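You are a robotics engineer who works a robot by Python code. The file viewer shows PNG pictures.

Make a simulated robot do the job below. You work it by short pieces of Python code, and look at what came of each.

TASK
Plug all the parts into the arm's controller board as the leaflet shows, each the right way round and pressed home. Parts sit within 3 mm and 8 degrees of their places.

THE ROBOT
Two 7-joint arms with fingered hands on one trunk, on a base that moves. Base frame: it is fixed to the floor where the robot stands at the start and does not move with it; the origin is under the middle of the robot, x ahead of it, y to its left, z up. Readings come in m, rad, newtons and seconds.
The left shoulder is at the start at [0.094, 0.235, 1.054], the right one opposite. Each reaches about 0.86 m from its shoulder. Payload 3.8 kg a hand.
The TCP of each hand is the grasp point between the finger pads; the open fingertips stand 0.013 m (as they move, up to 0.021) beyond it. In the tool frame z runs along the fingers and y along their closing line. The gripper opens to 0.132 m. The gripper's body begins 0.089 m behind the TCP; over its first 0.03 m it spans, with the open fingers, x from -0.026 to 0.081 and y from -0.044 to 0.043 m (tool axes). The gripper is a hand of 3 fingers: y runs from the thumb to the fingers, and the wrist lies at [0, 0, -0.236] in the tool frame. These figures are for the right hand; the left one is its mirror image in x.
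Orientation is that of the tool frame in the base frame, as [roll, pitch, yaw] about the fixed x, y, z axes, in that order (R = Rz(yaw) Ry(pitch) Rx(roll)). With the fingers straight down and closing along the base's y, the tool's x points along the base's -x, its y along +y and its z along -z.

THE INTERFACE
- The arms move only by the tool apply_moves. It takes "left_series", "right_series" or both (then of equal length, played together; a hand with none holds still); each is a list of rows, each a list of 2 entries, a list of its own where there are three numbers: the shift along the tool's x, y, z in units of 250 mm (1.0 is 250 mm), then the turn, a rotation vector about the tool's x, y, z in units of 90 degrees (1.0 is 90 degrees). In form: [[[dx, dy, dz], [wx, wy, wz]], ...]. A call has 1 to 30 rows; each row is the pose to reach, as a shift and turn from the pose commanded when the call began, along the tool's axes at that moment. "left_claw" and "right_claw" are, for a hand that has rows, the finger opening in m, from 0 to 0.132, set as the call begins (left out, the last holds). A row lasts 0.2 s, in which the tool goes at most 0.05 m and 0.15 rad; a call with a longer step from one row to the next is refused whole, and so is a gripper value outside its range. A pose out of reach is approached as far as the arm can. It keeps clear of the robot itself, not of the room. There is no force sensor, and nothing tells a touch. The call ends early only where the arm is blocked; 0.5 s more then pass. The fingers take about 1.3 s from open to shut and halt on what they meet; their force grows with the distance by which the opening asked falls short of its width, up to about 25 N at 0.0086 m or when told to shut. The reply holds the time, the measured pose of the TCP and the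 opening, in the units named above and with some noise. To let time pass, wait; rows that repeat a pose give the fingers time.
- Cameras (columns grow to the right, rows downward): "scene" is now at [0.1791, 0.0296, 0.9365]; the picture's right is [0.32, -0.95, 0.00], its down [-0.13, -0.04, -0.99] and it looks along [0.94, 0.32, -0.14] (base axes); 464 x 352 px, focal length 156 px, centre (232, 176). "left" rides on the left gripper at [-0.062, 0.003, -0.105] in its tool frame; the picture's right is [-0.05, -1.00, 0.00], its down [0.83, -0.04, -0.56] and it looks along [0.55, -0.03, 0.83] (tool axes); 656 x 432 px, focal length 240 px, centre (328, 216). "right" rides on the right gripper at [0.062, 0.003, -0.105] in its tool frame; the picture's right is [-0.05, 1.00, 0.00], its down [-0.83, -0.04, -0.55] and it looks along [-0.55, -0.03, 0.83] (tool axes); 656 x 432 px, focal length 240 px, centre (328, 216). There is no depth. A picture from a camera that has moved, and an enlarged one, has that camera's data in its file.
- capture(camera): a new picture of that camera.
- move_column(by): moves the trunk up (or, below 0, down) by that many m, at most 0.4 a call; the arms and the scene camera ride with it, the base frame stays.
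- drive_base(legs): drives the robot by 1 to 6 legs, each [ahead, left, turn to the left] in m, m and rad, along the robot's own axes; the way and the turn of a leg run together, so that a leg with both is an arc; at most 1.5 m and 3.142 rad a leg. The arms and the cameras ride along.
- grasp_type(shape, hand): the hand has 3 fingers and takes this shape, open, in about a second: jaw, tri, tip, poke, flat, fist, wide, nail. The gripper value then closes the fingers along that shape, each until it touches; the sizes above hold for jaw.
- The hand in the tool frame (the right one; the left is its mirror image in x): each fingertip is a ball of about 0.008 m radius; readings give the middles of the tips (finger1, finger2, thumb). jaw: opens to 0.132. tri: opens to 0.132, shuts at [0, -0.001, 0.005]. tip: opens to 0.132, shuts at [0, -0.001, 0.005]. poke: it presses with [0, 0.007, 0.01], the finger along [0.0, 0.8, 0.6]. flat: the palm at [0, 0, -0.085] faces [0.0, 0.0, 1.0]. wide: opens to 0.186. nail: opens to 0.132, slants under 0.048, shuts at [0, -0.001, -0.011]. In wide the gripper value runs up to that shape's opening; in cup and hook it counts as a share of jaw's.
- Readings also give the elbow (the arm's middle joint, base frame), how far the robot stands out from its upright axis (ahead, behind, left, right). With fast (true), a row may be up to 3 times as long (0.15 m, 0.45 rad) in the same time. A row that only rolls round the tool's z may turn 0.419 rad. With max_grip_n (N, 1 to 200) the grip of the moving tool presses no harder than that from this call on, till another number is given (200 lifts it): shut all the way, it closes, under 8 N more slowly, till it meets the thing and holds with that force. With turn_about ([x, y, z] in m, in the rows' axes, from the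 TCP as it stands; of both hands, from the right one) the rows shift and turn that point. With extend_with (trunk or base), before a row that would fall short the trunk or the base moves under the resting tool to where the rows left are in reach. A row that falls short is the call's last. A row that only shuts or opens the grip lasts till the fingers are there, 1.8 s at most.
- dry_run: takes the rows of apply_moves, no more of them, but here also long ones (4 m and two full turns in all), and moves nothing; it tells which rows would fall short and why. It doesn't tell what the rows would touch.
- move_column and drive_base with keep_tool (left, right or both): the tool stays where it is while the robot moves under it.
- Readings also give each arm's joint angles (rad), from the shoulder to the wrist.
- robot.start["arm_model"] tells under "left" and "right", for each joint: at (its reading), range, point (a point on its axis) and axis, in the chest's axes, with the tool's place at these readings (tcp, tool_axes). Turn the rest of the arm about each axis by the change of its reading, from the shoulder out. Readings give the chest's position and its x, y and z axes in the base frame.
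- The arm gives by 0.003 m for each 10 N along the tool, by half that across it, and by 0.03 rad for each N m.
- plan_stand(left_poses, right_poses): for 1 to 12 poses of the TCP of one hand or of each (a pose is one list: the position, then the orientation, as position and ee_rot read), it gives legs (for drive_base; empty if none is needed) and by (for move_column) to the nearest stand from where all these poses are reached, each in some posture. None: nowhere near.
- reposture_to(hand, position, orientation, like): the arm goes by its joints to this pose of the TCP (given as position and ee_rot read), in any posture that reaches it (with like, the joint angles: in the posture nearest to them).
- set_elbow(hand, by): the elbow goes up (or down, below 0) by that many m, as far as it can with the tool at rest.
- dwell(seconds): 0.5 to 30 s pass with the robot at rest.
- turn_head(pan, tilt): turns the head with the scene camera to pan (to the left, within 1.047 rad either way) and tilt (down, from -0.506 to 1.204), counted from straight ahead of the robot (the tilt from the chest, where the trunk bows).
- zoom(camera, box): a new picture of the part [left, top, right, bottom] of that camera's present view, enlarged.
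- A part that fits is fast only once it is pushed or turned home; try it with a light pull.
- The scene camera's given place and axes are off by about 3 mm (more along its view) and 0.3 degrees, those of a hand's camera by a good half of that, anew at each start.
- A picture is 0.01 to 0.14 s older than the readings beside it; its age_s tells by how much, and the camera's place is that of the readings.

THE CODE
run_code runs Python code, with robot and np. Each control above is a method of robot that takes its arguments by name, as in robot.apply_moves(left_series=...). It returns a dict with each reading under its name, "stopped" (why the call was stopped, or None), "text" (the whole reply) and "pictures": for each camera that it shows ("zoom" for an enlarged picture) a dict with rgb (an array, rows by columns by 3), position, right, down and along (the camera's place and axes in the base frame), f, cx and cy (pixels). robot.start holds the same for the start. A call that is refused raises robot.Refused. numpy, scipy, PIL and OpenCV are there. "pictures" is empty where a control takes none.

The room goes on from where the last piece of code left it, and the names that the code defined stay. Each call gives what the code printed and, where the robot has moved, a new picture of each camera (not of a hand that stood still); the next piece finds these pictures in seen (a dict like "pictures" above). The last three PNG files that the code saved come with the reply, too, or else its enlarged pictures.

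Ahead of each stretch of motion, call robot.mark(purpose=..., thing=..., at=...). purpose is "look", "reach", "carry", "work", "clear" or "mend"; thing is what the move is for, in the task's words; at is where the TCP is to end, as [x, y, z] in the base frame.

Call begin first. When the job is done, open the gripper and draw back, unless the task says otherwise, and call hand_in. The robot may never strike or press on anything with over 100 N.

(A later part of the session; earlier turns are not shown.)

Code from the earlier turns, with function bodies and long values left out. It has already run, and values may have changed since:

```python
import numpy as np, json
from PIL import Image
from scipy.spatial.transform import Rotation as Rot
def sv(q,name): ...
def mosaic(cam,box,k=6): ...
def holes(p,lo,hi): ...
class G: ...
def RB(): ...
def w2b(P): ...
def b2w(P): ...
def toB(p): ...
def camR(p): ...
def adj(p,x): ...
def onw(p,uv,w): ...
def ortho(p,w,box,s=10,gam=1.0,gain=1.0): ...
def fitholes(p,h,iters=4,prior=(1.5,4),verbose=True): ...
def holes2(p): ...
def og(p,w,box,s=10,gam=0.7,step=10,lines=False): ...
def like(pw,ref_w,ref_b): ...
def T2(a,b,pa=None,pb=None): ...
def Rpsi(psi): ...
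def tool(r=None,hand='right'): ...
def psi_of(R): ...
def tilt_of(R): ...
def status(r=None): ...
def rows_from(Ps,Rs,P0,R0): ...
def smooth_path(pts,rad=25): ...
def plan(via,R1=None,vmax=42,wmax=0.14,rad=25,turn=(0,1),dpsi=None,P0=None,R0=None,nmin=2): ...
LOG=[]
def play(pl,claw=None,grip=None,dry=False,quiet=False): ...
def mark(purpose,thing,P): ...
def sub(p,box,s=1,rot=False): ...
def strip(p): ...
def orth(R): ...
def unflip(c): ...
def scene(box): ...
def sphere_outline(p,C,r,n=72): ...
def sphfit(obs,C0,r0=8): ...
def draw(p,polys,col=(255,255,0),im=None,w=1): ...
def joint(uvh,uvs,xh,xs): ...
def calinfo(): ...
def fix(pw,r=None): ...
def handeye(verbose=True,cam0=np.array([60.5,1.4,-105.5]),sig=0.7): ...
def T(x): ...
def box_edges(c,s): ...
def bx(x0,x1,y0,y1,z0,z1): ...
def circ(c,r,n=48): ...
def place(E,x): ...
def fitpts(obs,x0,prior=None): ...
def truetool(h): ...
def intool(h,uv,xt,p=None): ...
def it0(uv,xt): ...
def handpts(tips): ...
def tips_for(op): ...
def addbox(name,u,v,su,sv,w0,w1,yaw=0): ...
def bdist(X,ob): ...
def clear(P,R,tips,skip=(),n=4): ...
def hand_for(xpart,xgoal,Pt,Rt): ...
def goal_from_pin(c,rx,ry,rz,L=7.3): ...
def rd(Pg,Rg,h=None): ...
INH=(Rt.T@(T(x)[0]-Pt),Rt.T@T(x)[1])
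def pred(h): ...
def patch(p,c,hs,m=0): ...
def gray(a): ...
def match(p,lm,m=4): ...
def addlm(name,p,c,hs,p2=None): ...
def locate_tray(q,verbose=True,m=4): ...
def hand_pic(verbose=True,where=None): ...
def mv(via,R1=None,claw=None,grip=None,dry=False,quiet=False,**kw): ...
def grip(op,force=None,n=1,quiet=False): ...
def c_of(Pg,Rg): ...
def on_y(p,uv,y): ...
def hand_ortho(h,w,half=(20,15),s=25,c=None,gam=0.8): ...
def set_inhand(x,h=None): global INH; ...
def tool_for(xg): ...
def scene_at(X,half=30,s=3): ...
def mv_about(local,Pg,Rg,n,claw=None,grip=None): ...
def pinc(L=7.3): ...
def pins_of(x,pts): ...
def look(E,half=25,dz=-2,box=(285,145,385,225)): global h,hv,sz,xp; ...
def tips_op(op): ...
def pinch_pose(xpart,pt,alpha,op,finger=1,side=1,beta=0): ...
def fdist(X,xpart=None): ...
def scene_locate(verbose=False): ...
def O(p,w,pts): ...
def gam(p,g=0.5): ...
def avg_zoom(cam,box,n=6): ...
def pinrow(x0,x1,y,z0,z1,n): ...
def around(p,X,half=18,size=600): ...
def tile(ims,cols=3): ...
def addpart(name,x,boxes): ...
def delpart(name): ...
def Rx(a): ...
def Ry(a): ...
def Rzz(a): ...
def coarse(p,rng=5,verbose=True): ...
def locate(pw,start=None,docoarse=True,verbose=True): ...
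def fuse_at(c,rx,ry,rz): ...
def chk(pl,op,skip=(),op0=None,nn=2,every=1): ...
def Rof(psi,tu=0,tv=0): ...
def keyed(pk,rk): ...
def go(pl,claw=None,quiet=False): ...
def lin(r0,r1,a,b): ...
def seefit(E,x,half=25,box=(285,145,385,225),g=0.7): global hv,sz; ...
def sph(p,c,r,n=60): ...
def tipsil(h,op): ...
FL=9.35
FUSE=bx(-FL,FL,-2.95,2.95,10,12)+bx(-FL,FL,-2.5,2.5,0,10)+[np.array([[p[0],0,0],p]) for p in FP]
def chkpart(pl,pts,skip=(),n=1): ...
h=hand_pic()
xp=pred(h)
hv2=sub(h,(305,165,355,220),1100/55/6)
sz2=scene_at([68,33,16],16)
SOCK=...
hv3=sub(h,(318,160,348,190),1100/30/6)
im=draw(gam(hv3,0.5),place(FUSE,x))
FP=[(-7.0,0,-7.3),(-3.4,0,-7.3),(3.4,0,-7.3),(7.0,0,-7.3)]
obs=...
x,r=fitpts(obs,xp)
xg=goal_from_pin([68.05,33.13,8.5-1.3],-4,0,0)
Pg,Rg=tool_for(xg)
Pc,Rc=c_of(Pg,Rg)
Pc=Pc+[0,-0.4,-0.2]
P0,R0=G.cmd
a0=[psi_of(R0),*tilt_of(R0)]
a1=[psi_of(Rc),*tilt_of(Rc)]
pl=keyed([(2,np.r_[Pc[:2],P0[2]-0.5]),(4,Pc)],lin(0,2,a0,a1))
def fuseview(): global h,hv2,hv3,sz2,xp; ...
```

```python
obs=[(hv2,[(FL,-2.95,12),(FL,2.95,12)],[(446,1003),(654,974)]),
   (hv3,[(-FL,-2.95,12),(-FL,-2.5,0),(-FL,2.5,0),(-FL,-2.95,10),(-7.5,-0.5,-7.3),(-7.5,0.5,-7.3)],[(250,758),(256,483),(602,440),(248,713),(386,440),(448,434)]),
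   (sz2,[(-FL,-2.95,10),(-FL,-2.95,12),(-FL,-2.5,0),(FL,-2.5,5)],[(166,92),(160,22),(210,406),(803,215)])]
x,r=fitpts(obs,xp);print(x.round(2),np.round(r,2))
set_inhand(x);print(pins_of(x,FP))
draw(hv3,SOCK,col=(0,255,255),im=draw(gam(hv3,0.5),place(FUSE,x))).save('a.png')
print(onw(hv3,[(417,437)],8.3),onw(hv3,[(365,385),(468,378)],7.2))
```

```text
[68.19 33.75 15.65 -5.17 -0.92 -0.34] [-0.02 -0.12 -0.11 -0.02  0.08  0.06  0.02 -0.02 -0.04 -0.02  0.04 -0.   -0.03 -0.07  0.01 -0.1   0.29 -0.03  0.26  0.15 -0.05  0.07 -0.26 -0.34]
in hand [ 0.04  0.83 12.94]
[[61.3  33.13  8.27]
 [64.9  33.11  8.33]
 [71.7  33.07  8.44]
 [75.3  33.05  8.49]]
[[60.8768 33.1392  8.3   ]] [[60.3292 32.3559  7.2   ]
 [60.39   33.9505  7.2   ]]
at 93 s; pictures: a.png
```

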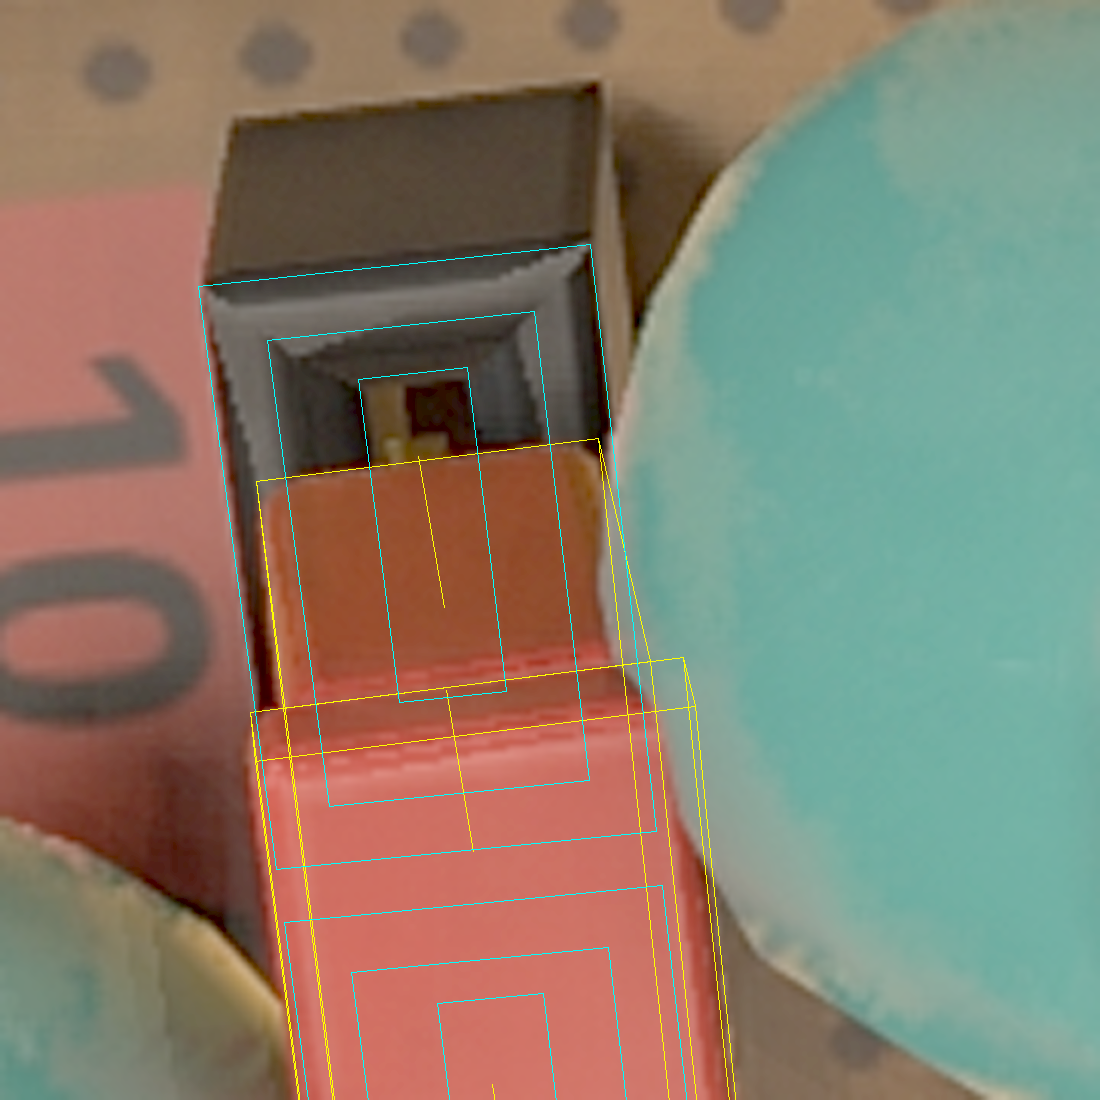

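```python
P0,R0=G.cmd
pl=keyed([(1,P0+[0,0,-0.3]),(4,P0+[-0.2,-0.5,-6.0])],[])
mark('work','red fuse',pl[0][-1])
go(pl,claw=2.35)
fuseview()
```

```text
rows 4 max step 2.7 mm 0.000 rad
t 94.2 P [69.59 35.54 22.82] psi 85.48 tilt [-4.67 -1.61] open 5.4 stopped None q [ 1.94  0.91 -1.13  1.81  1.67 -1.63  1.42]
board fix nh 1807 dpos [ 0.51 -2.28  0.67] drot [-0.9 -0.7  2.8]
true tool [70.21 33.31 23.53] psi 85.64 tilt [-4.62 -1.67] true-cmd [ 2.05 -0.33  2.57]
[69.19 33.76 10.61 -5.09 -1.07 -0.53] [[62.32, 33.18, 3.21], [65.92, 33.14, 3.28], [72.72, 33.08, 3.41], [76.32, 33.05, 3.47]] [[12.4, 9.9, 3.2], [-12.0, 5.2, 3.4], [0.4, -5.5, 1.3]]
at 94 s; pictures: scene, right, a.png, b.png, c.png
```

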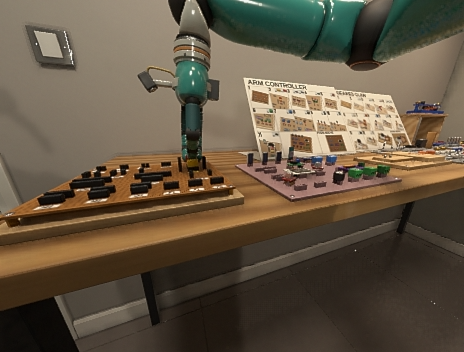

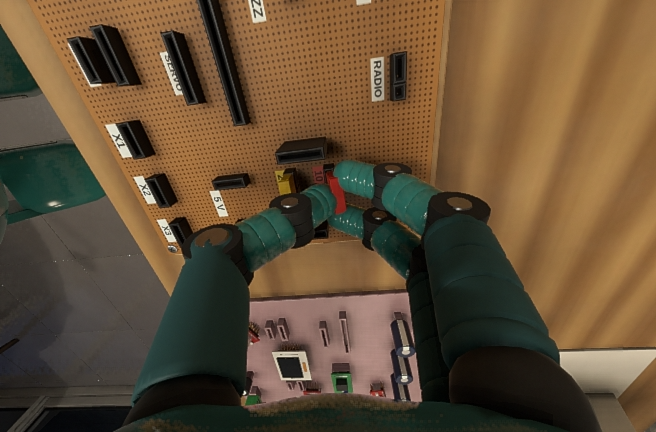

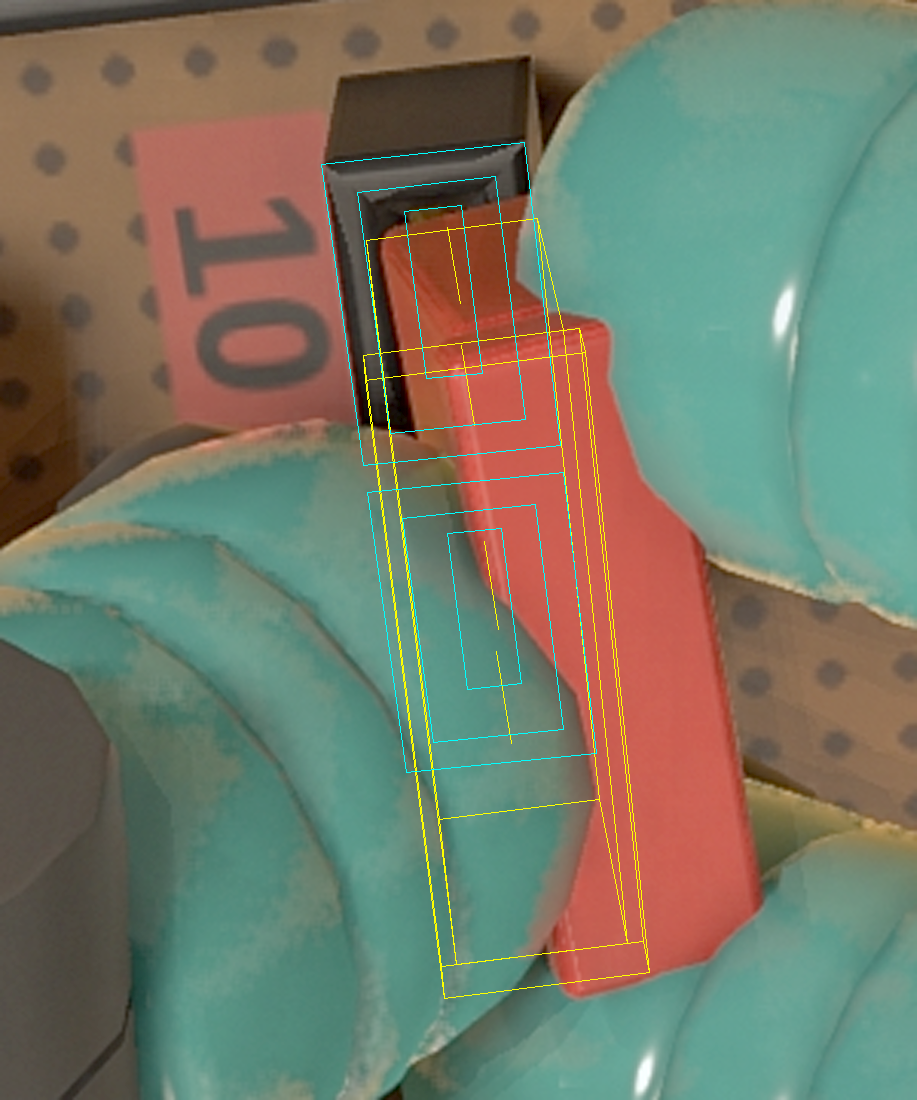

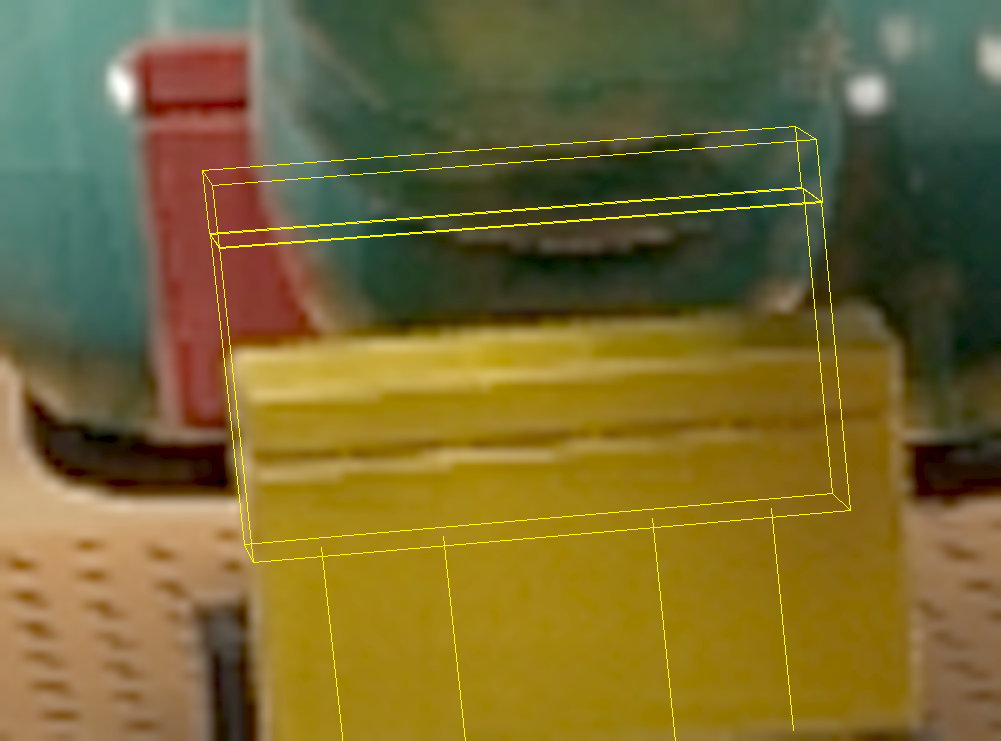

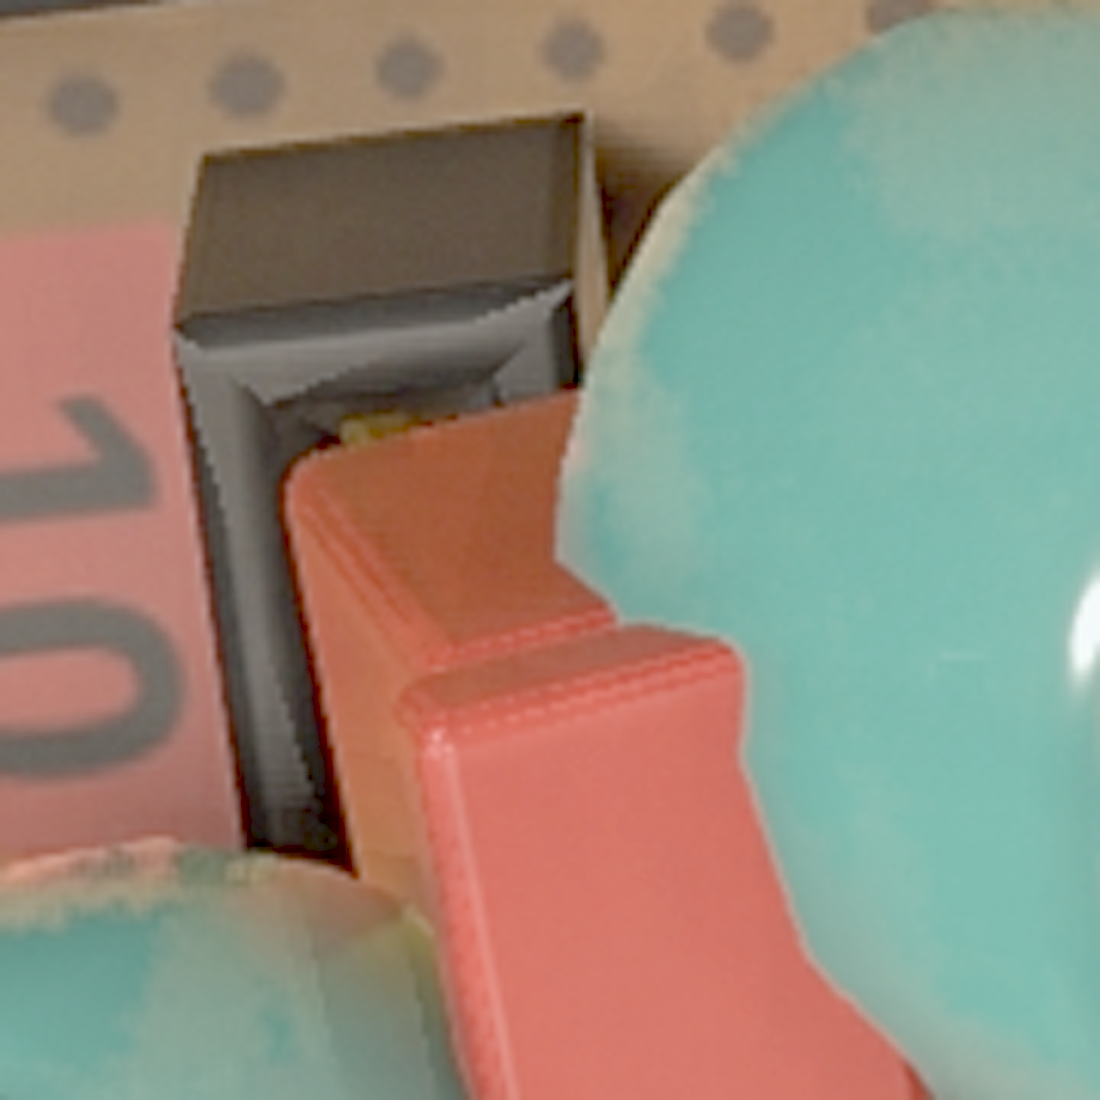

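```python
obs=[(hv2,[(FL,-2.95,12)],[(566,1001)]),
   (hv3,[(-FL,-2.95,12),(-FL,2.95,12),(-FL,-2.5,0),(-FL,-2.95,10),(-7.5,-0.5,-7.3)],[(418,738),(745,650),(283,468),(394,690),(336,422)]),
   (sz2,[(-FL,-2.95,10),(-FL,-2.95,12),(-FL,-2.5,0)],[(146,112),(140,52),(180,428)])]
x,r=fitpts(obs,xp);print(x.round(2),np.round(r,2))
set_inhand(x);print(pins_of(x,FP))
draw(hv2,SOCK,col=(0,255,255),im=draw(gam(hv2,0.5),place(FUSE,x))).save('a.png');draw(gam(sz2,0.55),place(FUSE,x)).save('b.png')
Pt,Rt=truetool(h);tp=np.array(G.r['right_fingertips'])*1000;t,Rp=T(x)
for a in tp: print('tip in fuse frame',(Rp.T@(Pt+Rt@a-t)).round(1),(Pt+Rt@a).round(1))
print(clear(Pt,Rt,tp,n=6))
```

```text
[ 67.29  35.08  14.5  -12.27  -0.35   4.31] [-0.06 -0.01 -0.46  0.02  1.06 -0.31 -0.22 -0.02 -0.5   0.02  0.14 -0.13  0.11 -0.03  0.05 -0.16  0.22  0.05]
in hand [2.33 1.86 9.19]
[[60.47 33.01  7.32]
 [64.06 33.28  7.34]
 [70.84 33.79  7.39]
 [74.43 34.06  7.41]]
tip in fuse frame [-8.2  8.   8.4] [58.4 44.1 21. ]
tip in fuse frame [15.1  0.3  4.6] [82.3 37.4 19. ]
tip in fuse frame [ 1.5 -8.9  6.2] [69.3 27.8 22.5]
[(1.5, 'sdispR', 'f2'), (3.5, 'sF10', 'f2'), (3.5, 'yellow', 'thd'), (6.3, 'sdispL', 'f1'), (11.0, 'board', 'f2'), (11.0, 'sF20', 'th')]
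at 94 s; pictures: a.png, b.png
```

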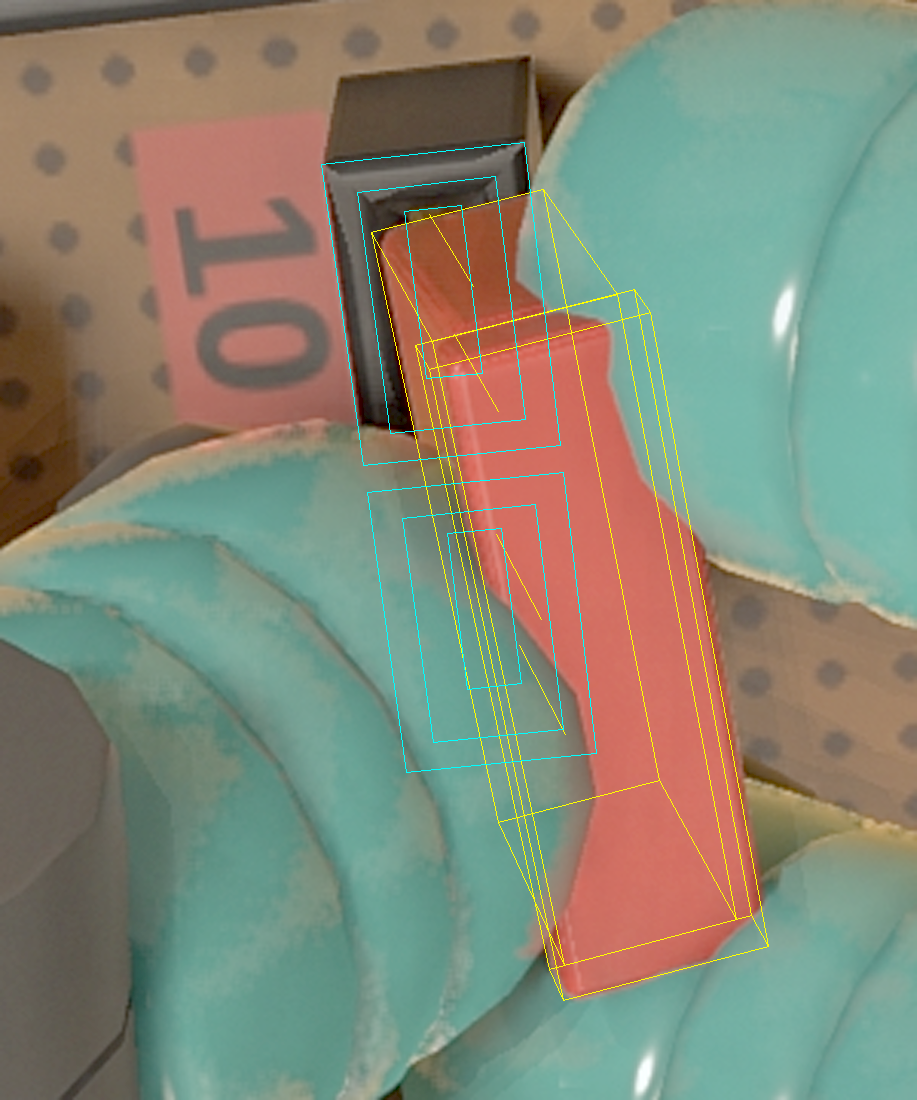

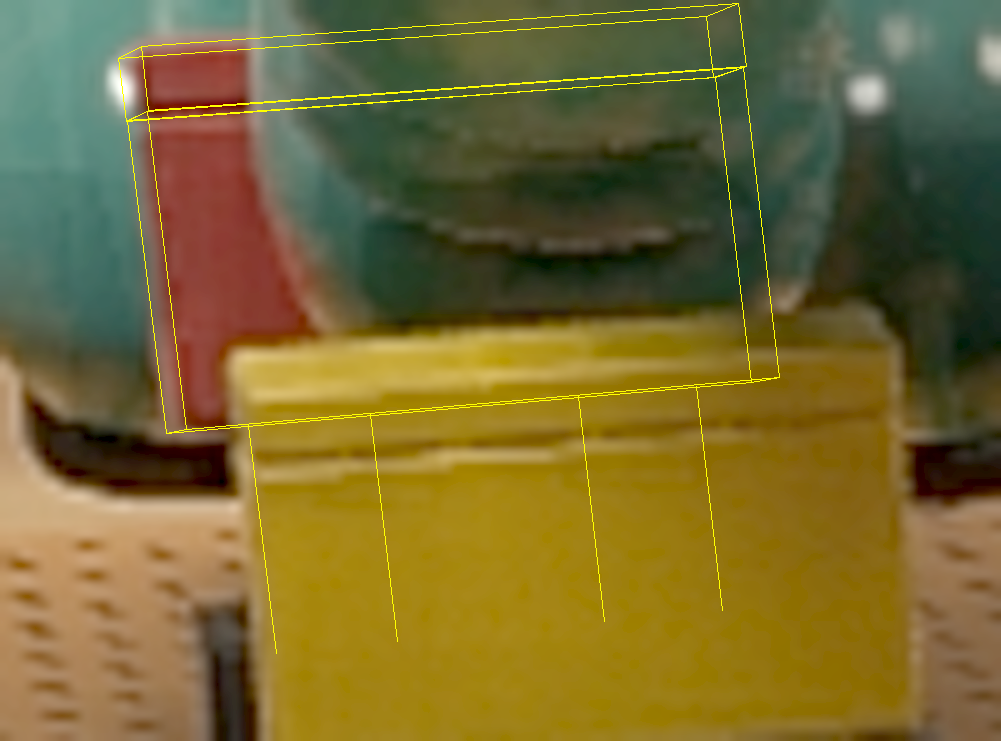

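```python
P0,R0=G.cmd
pl=keyed([(2,P0+[1.6,-2.4,-0.3]),(4,P0+[1.7,-2.6,-2.8])],[])
mark('work','red fuse',pl[0][-1])
go(pl)
fuseview()
```

```text
rows 4 max step 1.5 mm 0.000 rad
t 95.4 P [70.92 33.74 23.22] psi 85.72 tilt [-5.  -1.6] open 4.6 stopped None q [ 1.93  0.92 -1.13  1.82  1.67 -1.62  1.42]
board fix nh 1812 dpos [-0.45 -1.88 -0.12] drot [-1.1 -0.6  0.3]
true tool [70.55 31.76 23.14] psi 85.74 tilt [-4.96 -1.66] true-cmd [0.68 0.73 4.98]
[ 67.57  33.53  14.13 -12.23  -0.01   4.4 ] [[60.71, 31.45, 6.99], [64.3, 31.73, 6.99], [71.08, 32.25, 6.99], [74.67, 32.53, 6.99]] [[12.4, 9.9, 3.2], [-12.9, 4.0, 3.6], [-0.4, -3.7, 2.0]]
at 95 s; pictures: scene, a.png, b.png, c.png
```

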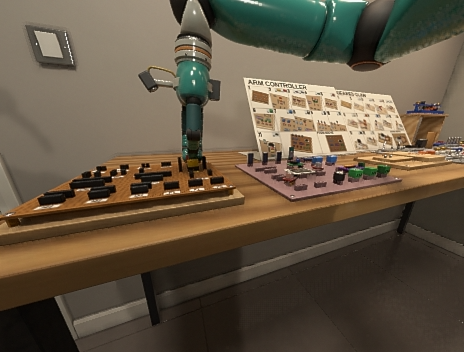

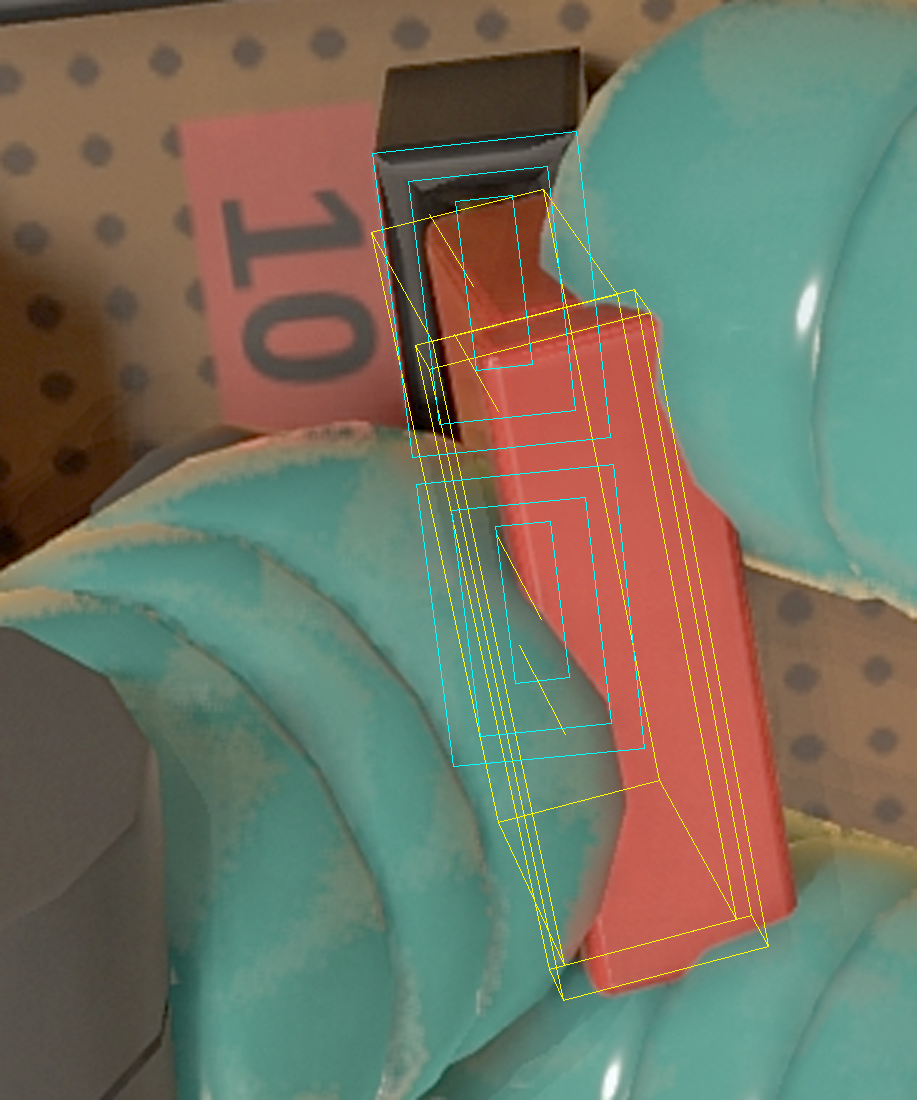

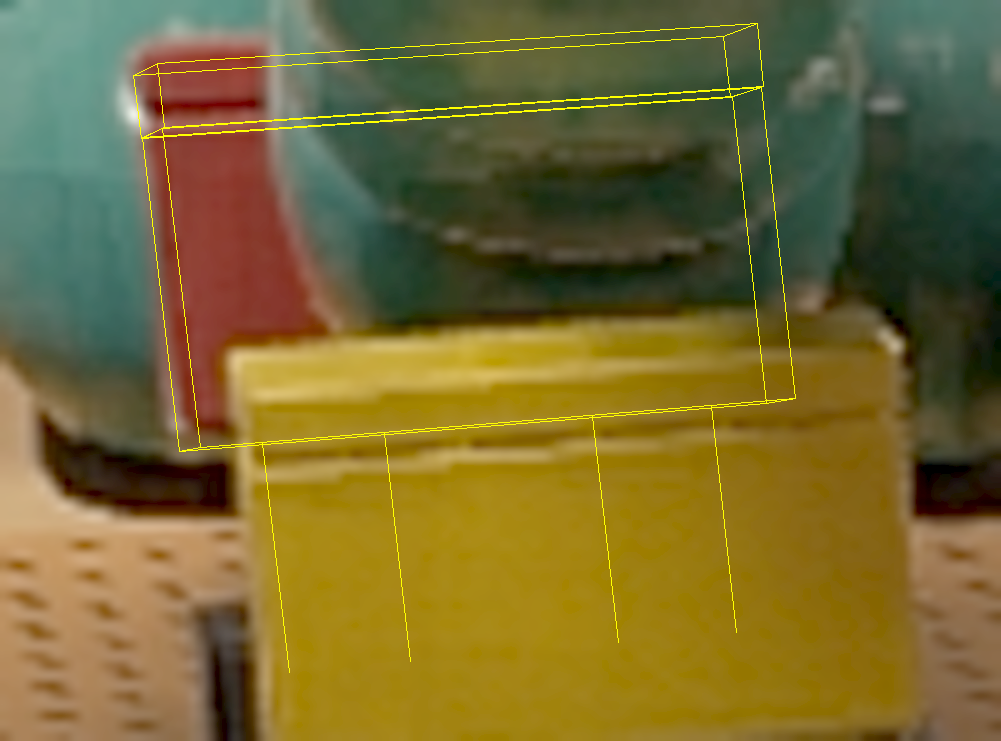

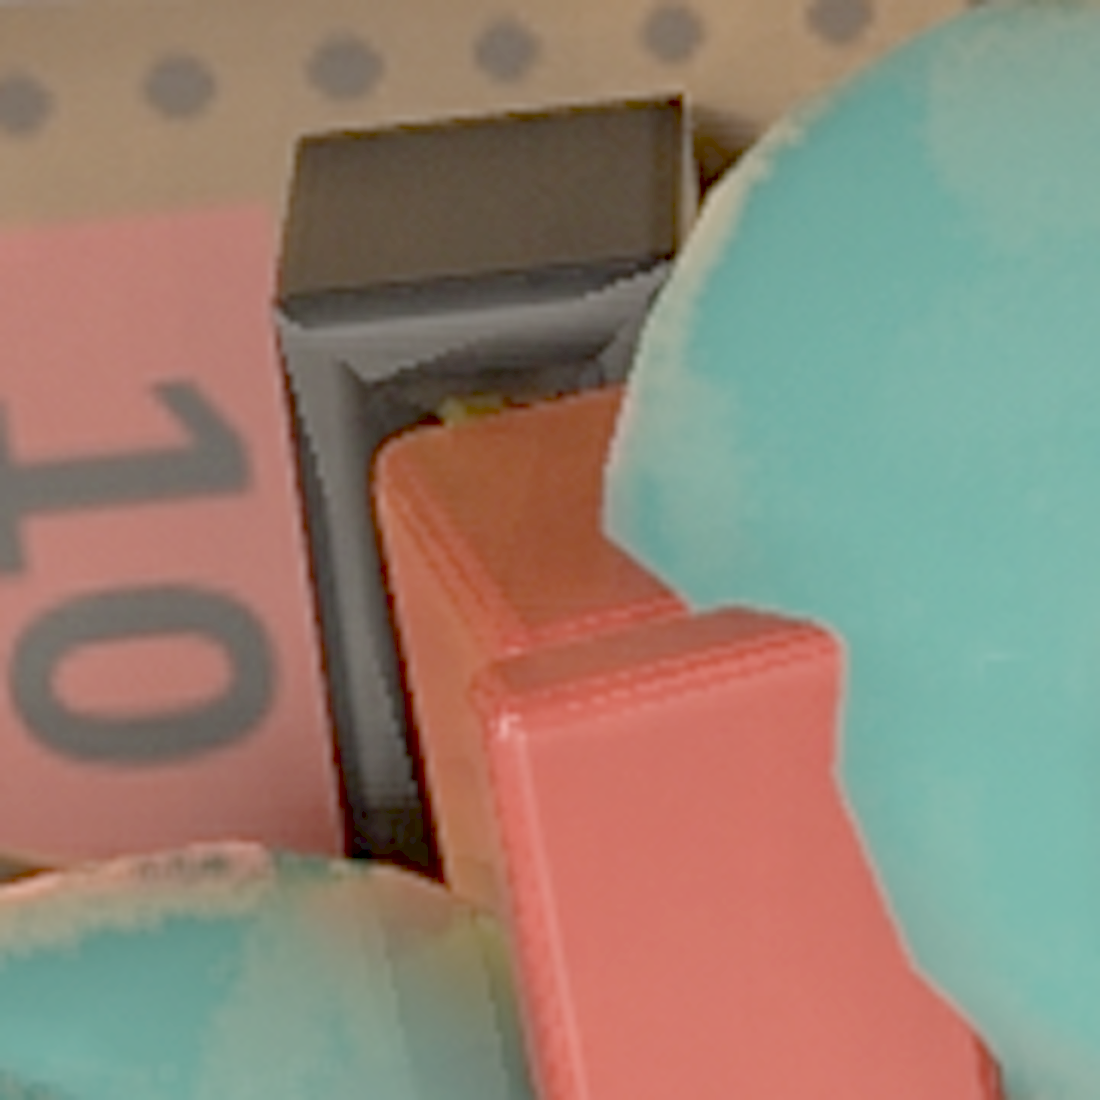

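```python
P0,R0=G.cmd
mark('mend','red fuse',P0+[0.3,3.0,12.4])
go(keyed([(2,P0+[-0.3,1.6,3.2])],[]),quiet=True)
P0,R0=G.cmd
go(keyed([(1,P0+[0.4,0.5,3]),(2,P0+[0.6,1.1,6.6]),(3,P0+[0.6,1.4,9.2])],[]),claw=12)
xr=np.array([68.05,33.13,15.0,0,0,0])
h=hand_pic();print((np.array(G.r['right_fingertips'])*1000).round(1).tolist())
hv2=sub(h,(295,155,360,220),1100/65/6);draw(hv2,SOCK,col=(0,255,255),im=draw(gam(hv2,0.6),place(FUSE,xr))).save('a.png')
scene_locate();sz2=scene_at([68,33,18],18);draw(gam(sz2,0.55),place(FUSE,xr)+place(FUSE,[68.05,11.13,8.5,0,0,0])).save('b.png')
```

```text
rows 2 max step 1.8 mm 0.000 rad
rows 3 max step 3.7 mm 0.000 rad
t 97.3 P [70.86 35.26 33.92] psi 86.09 tilt [-4.9  -1.98] open 11.4 stopped None q [ 1.95  0.92 -1.12  1.81  1.69 -1.64  1.41]
board fix nh 1857 dpos [ 0.05 -1.96 -1.12] drot [-0.3  0.4  0.6]
true tool [70.87 33.3  32.77] psi 86.13 tilt [-4.92 -2.  ] true-cmd [ 0.71 -0.74  2.22]
[[12.3, 14.2, 5.0], [-11.9, 11.5, 3.1], [-0.5, -9.5, 2.2]]
at 97 s; pictures: scene, right, a.png, b.png
```

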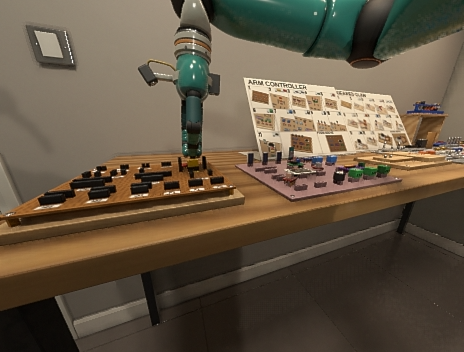

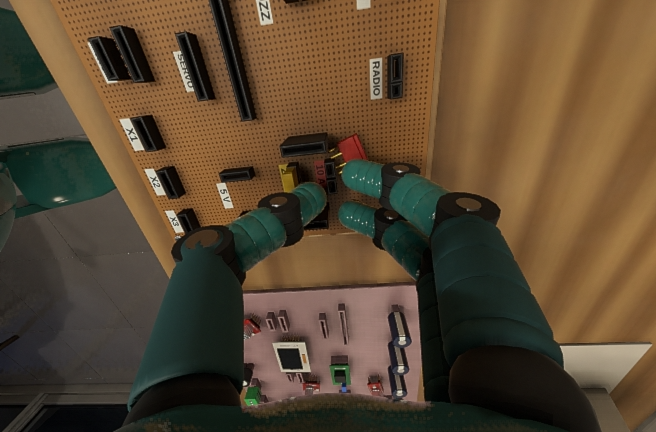

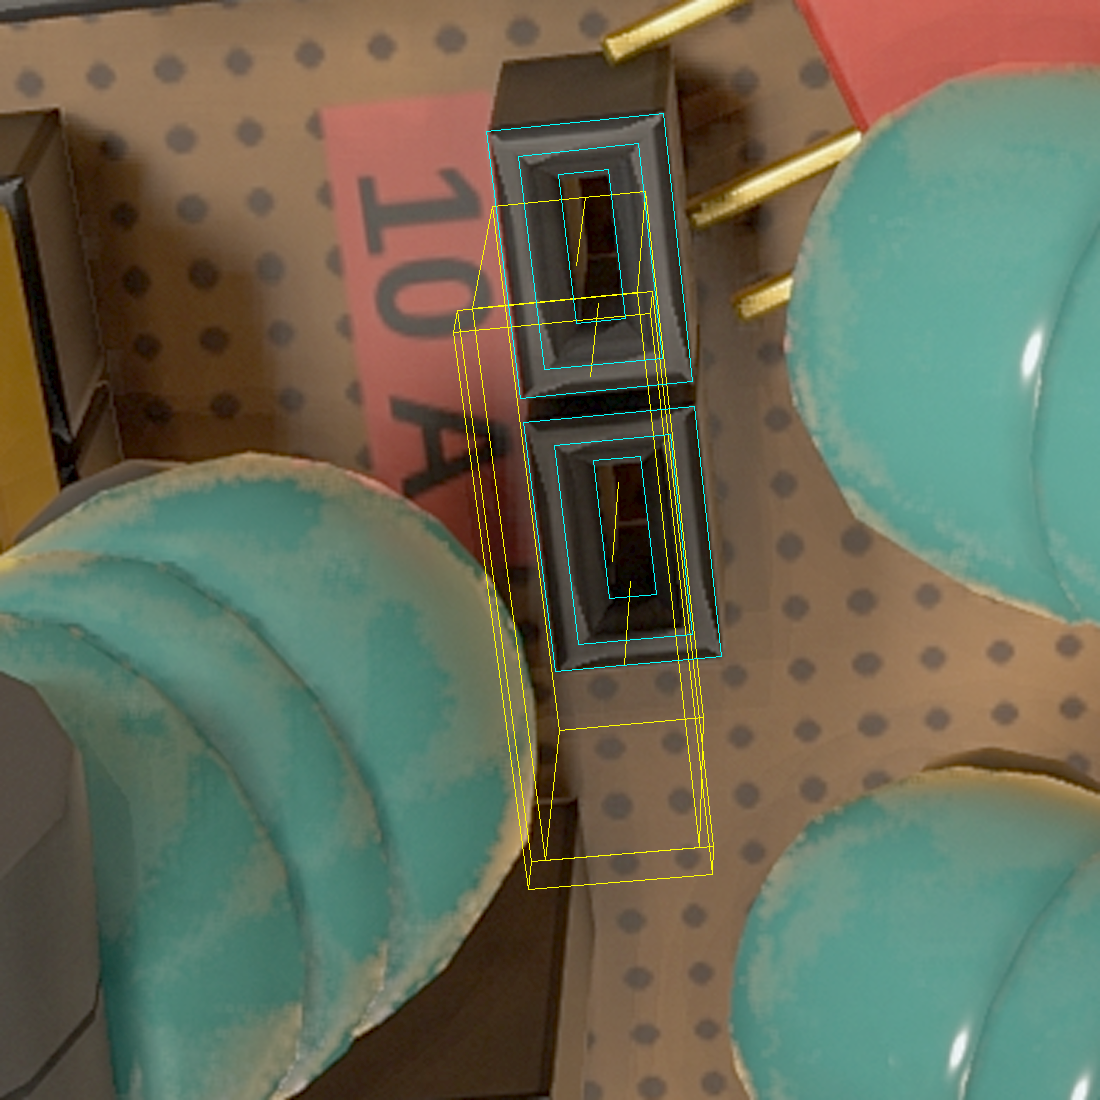

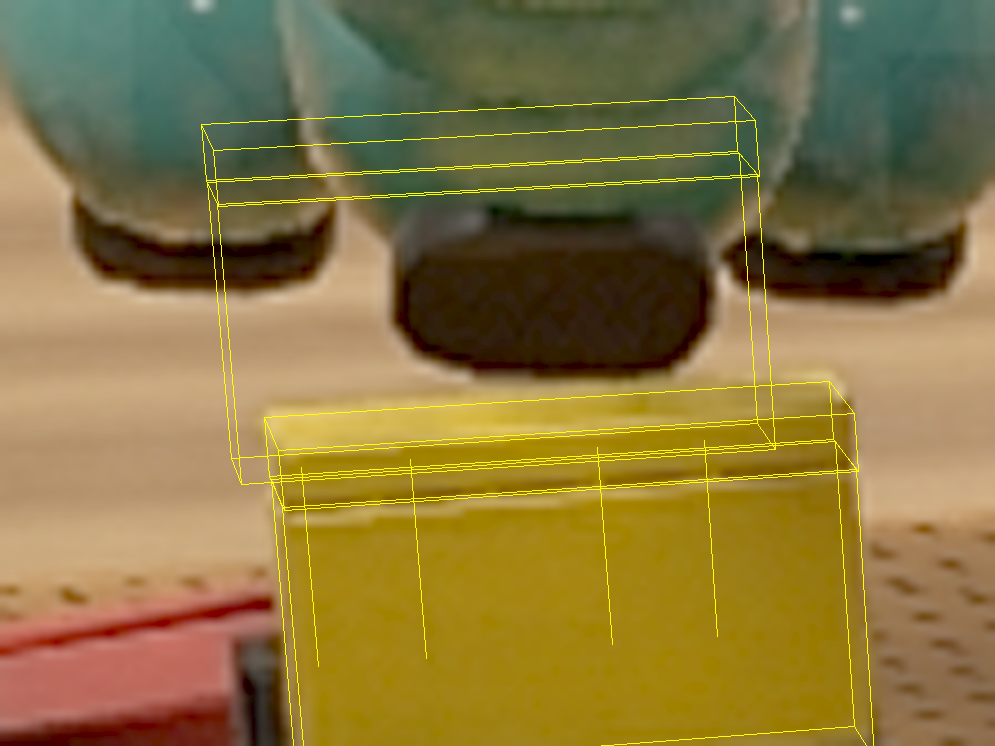

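```python
og(h,5,(30,20,95,75),16,0.6,lines=True,step=5).save('a.png')
sz2=scene_at([52,48,4],24);sv(gam(sz2,0.55),'b.png')
sv(gam(sub(h,(310,120,385,185),1100/75/6),0.6),'c.png');hv2=sub(h,(310,120,385,185),1100/75/6)
```

```text
at 97 s; pictures: a.png, b.png, c.png
```

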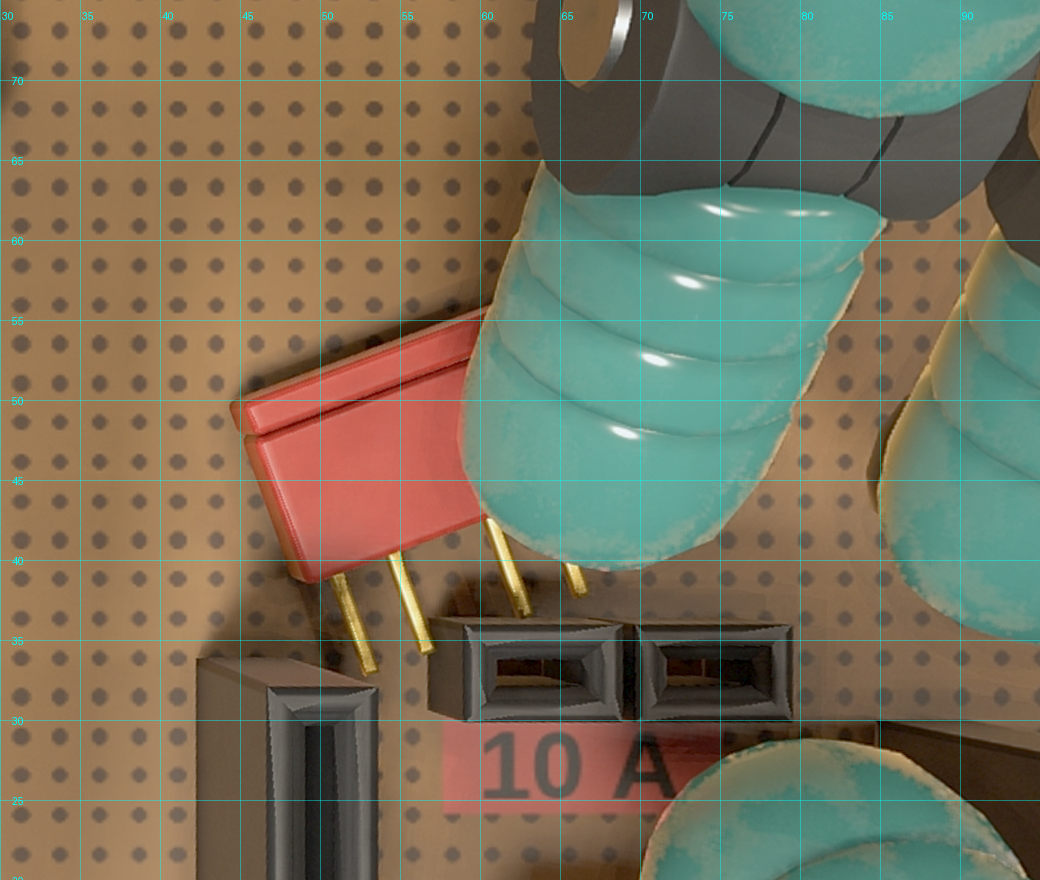

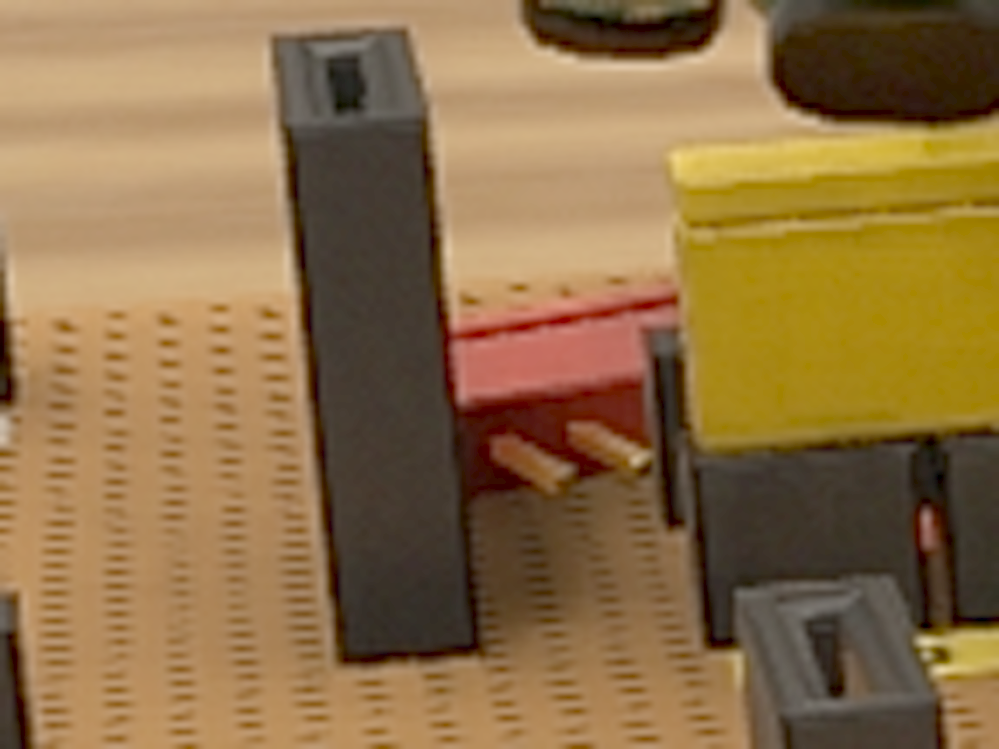

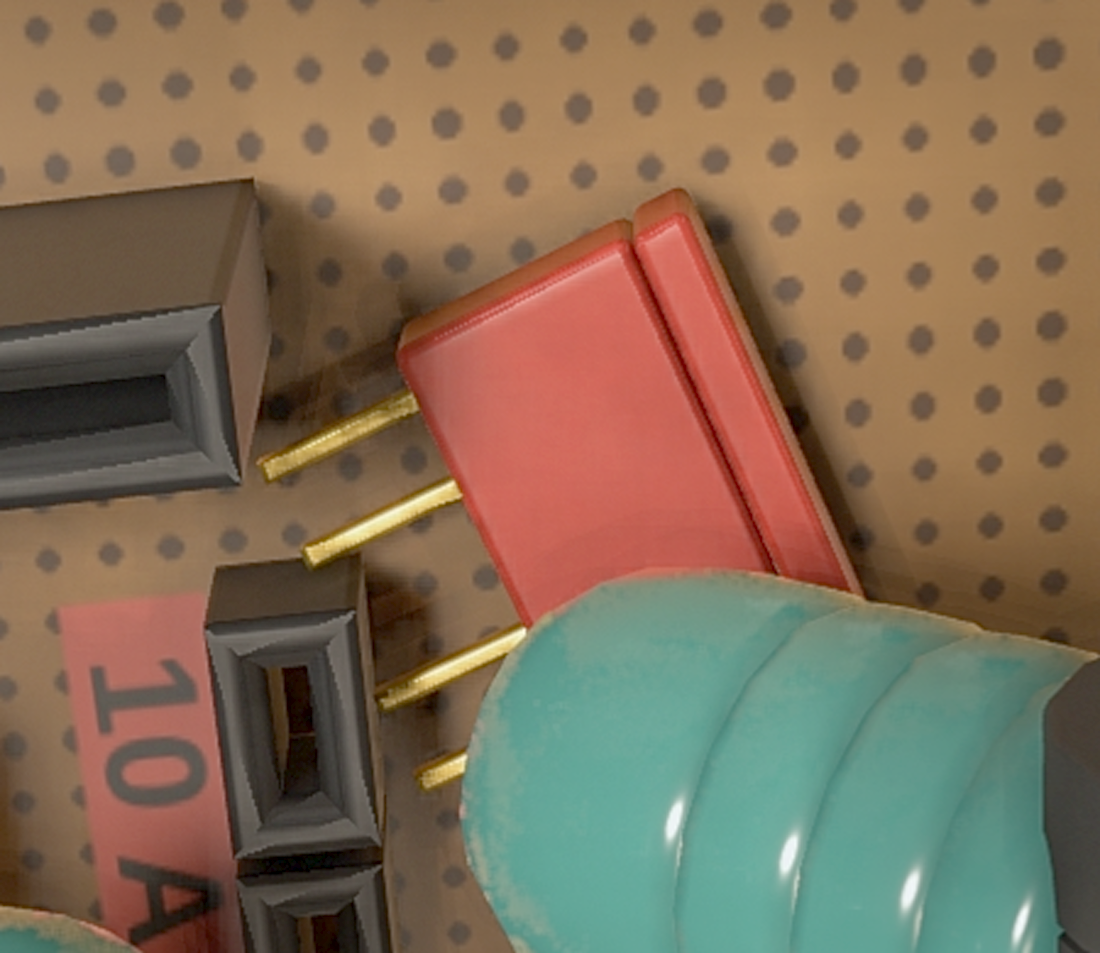

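```python
print([k for k in robot.start.keys()])
print(robot.start.get('text','')[:1500])
# lying fuse: face -y is up
def lying(u,v,yaw,pitch=2.3):
    R=Rzz(yaw)@Rx(-90+pitch);return np.r_[u,v,2.5,Rot.from_matrix(R).as_euler('xyz',degrees=True)]
for nm,px,w in (('body BL',(397,357),5.0),('body TL',(631,237),5.4),('cap TL',(696,211),5.9),('pin1 tip',(262,470),2.5),('pin2 tip',(306,558),2.5),('pin3 tip',(379,703),2.5),('pin4 tip',(418,779),2.5),('pin2 root',(459,489),2.8),('pin3 root',(524,636),2.8),('body B mid',(524,622),5.0),('cap T mid',(852,593),5.9)):
    print(nm,onw(hv2,[px],w)[0].round(2))
print(h['position'])
Image.new('RGB',(8,8)).save('a.png')
```

```text
['stopped', 'text', 'time_s', 'left_position', 'left_ee_rot', 'left_opening', 'left_shape', 'left_fingertips', 'left_joint angles', 'left_elbow', 'right_position', 'right_ee_rot', 'right_opening', 'right_shape', 'right_fingertips', 'right_joint angles', 'right_elbow', 'trunk travel left (down, up)', 'robot x, y, heading', 'stands out', 'chest position', 'chest axes', 'head pan, tilt', 'pictures', 'arm_model']
time_s: 0.0
left_position: [0.4479, 0.3854, 1.041]
left_ee_rot: [3.141, 0.0, -3.141]
left_opening: 0.132
left_shape: jaw
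left_fingertips: [[-0.0121, 0.0744, 0.0046], [0.0122, 0.074, 0.0055], [0.0, -0.0748, 0.004]]
left_joint angles: [1.953, 1.695, -0.878, 1.74, -1.225, 2.011, -0.934]
left_elbow: [0.2174, 0.5192, 1.137]
right_position: [0.3651, -0.0727, 1.1511]
right_ee_rot: [3.139, 0.0, 3.139]
right_opening: 0.1318
right_shape: jaw
right_fingertips: [[0.0121, 0.0741, 0.0049], [-0.0127, 0.0743, 0.0052], [-0.0004, -0.0753, 0.0043]]
right_joint angles: [2.574, 0.963, -1.033, 1.707, 2.255, -2.011, 0.0]
right_elbow: [0.3398, -0.3309, 1.2439]
trunk travel left (down, up): [-0.35, 0.132]
robot x, y, heading: [-0.0024, -0.0035, 0.0]
stands out: [0.535, 0.28, 0.587, 0.403]
chest position: [0.0475, -0.0007, 1.0496]
chest axes: [[0.874, 0.0, -0.4859], [0.0, 1.0, 0.0], [0.4859, 0.0, 0.874]]
head pan, tilt: [0.325, 0.136]
body BL [49.39 38.55  5.  ]
body TL [45.85 47.72  5.4 ]
cap TL [45.08 50.16  5.9 ]
pin1 tip [53.75 32.71  2.5 ]
pin2 tip [57.43 34.06  2.5 ]
pin3 tip [63.69 36.37  2.5 ]
pin4 tip [67.08 37.64  2.5 ]
pin2 root [55.24 40.41  2.8 ]
pin3 root [61.43 42.49  2.8 ]
body B mid [60.2  42.54  5.  ]
cap T mid [60.11 55.37  5.9 ]
[ 19.3065  43.1836 142.8356]
at 97 s; pictures: a.png
```

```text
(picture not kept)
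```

```python
FP=[(-7.1,0,-7.0),(-3.3,0,-7.0),(3.3,0,-7.0),(7.1,0,-7.0)]
FUSE=bx(-FL,FL,-2.95,2.95,10,12)+bx(-FL,FL,-2.5,2.5,0,10)+[np.array([[p[0],0,0],p]) for p in FP]
xl=lying(58.02,41.77,20.3)
P0,R0=G.cmd;a0=[psi_of(R0),*tilt_of(R0)]
Pc=np.array([58,54,52.])
pl=keyed([(2,P0+[0,1,13]),(7,Pc)],[(1,*a0)]+lin(1,8,a0,[38,0,0]))
mark('mend','red fuse',Pc)
go(pl)
r=robot.grasp_type(shape='nail',hand='right');G.r=r;LOG.append(strip(r));status();print((np.array(r['right_fingertips'])*1000).round(1).tolist())
h=hand_pic()
draw(gam(sub(h,(250,110,410,250),1100/160/6),0.7),place(FUSE,xl)).save('a.png')
```

```text
rows 8 max step 7.3 mm 0.140 rad
t 99.5 P [58.72 55.47 53.52] psi 38.00 tilt [-0.55 -0.28] open 12.4 stopped None q [ 2.04  0.84 -1.18  1.69  1.68 -1.7   2.23]
t 100.4 P [58.5  55.54 53.62] psi 38.06 tilt [-0.17 -0.21] open 131.5 stopped None q [ 2.04  0.84 -1.18  1.69  1.68 -1.7   2.23]
[[11.7, 72.4, 5.6], [-11.6, 72.1, 5.5], [-0.1, -73.4, 4.1]]
board fix nh 3450 dpos [-0.19 -2.7   0.4 ] drot [-0.8  2.4  1.7]
true tool [58.15 52.81 53.97] psi 38.16 tilt [-0.31 -0.26] true-cmd [ 0.15 -1.19  1.97]
at 100 s; pictures: scene, right, a.png
```

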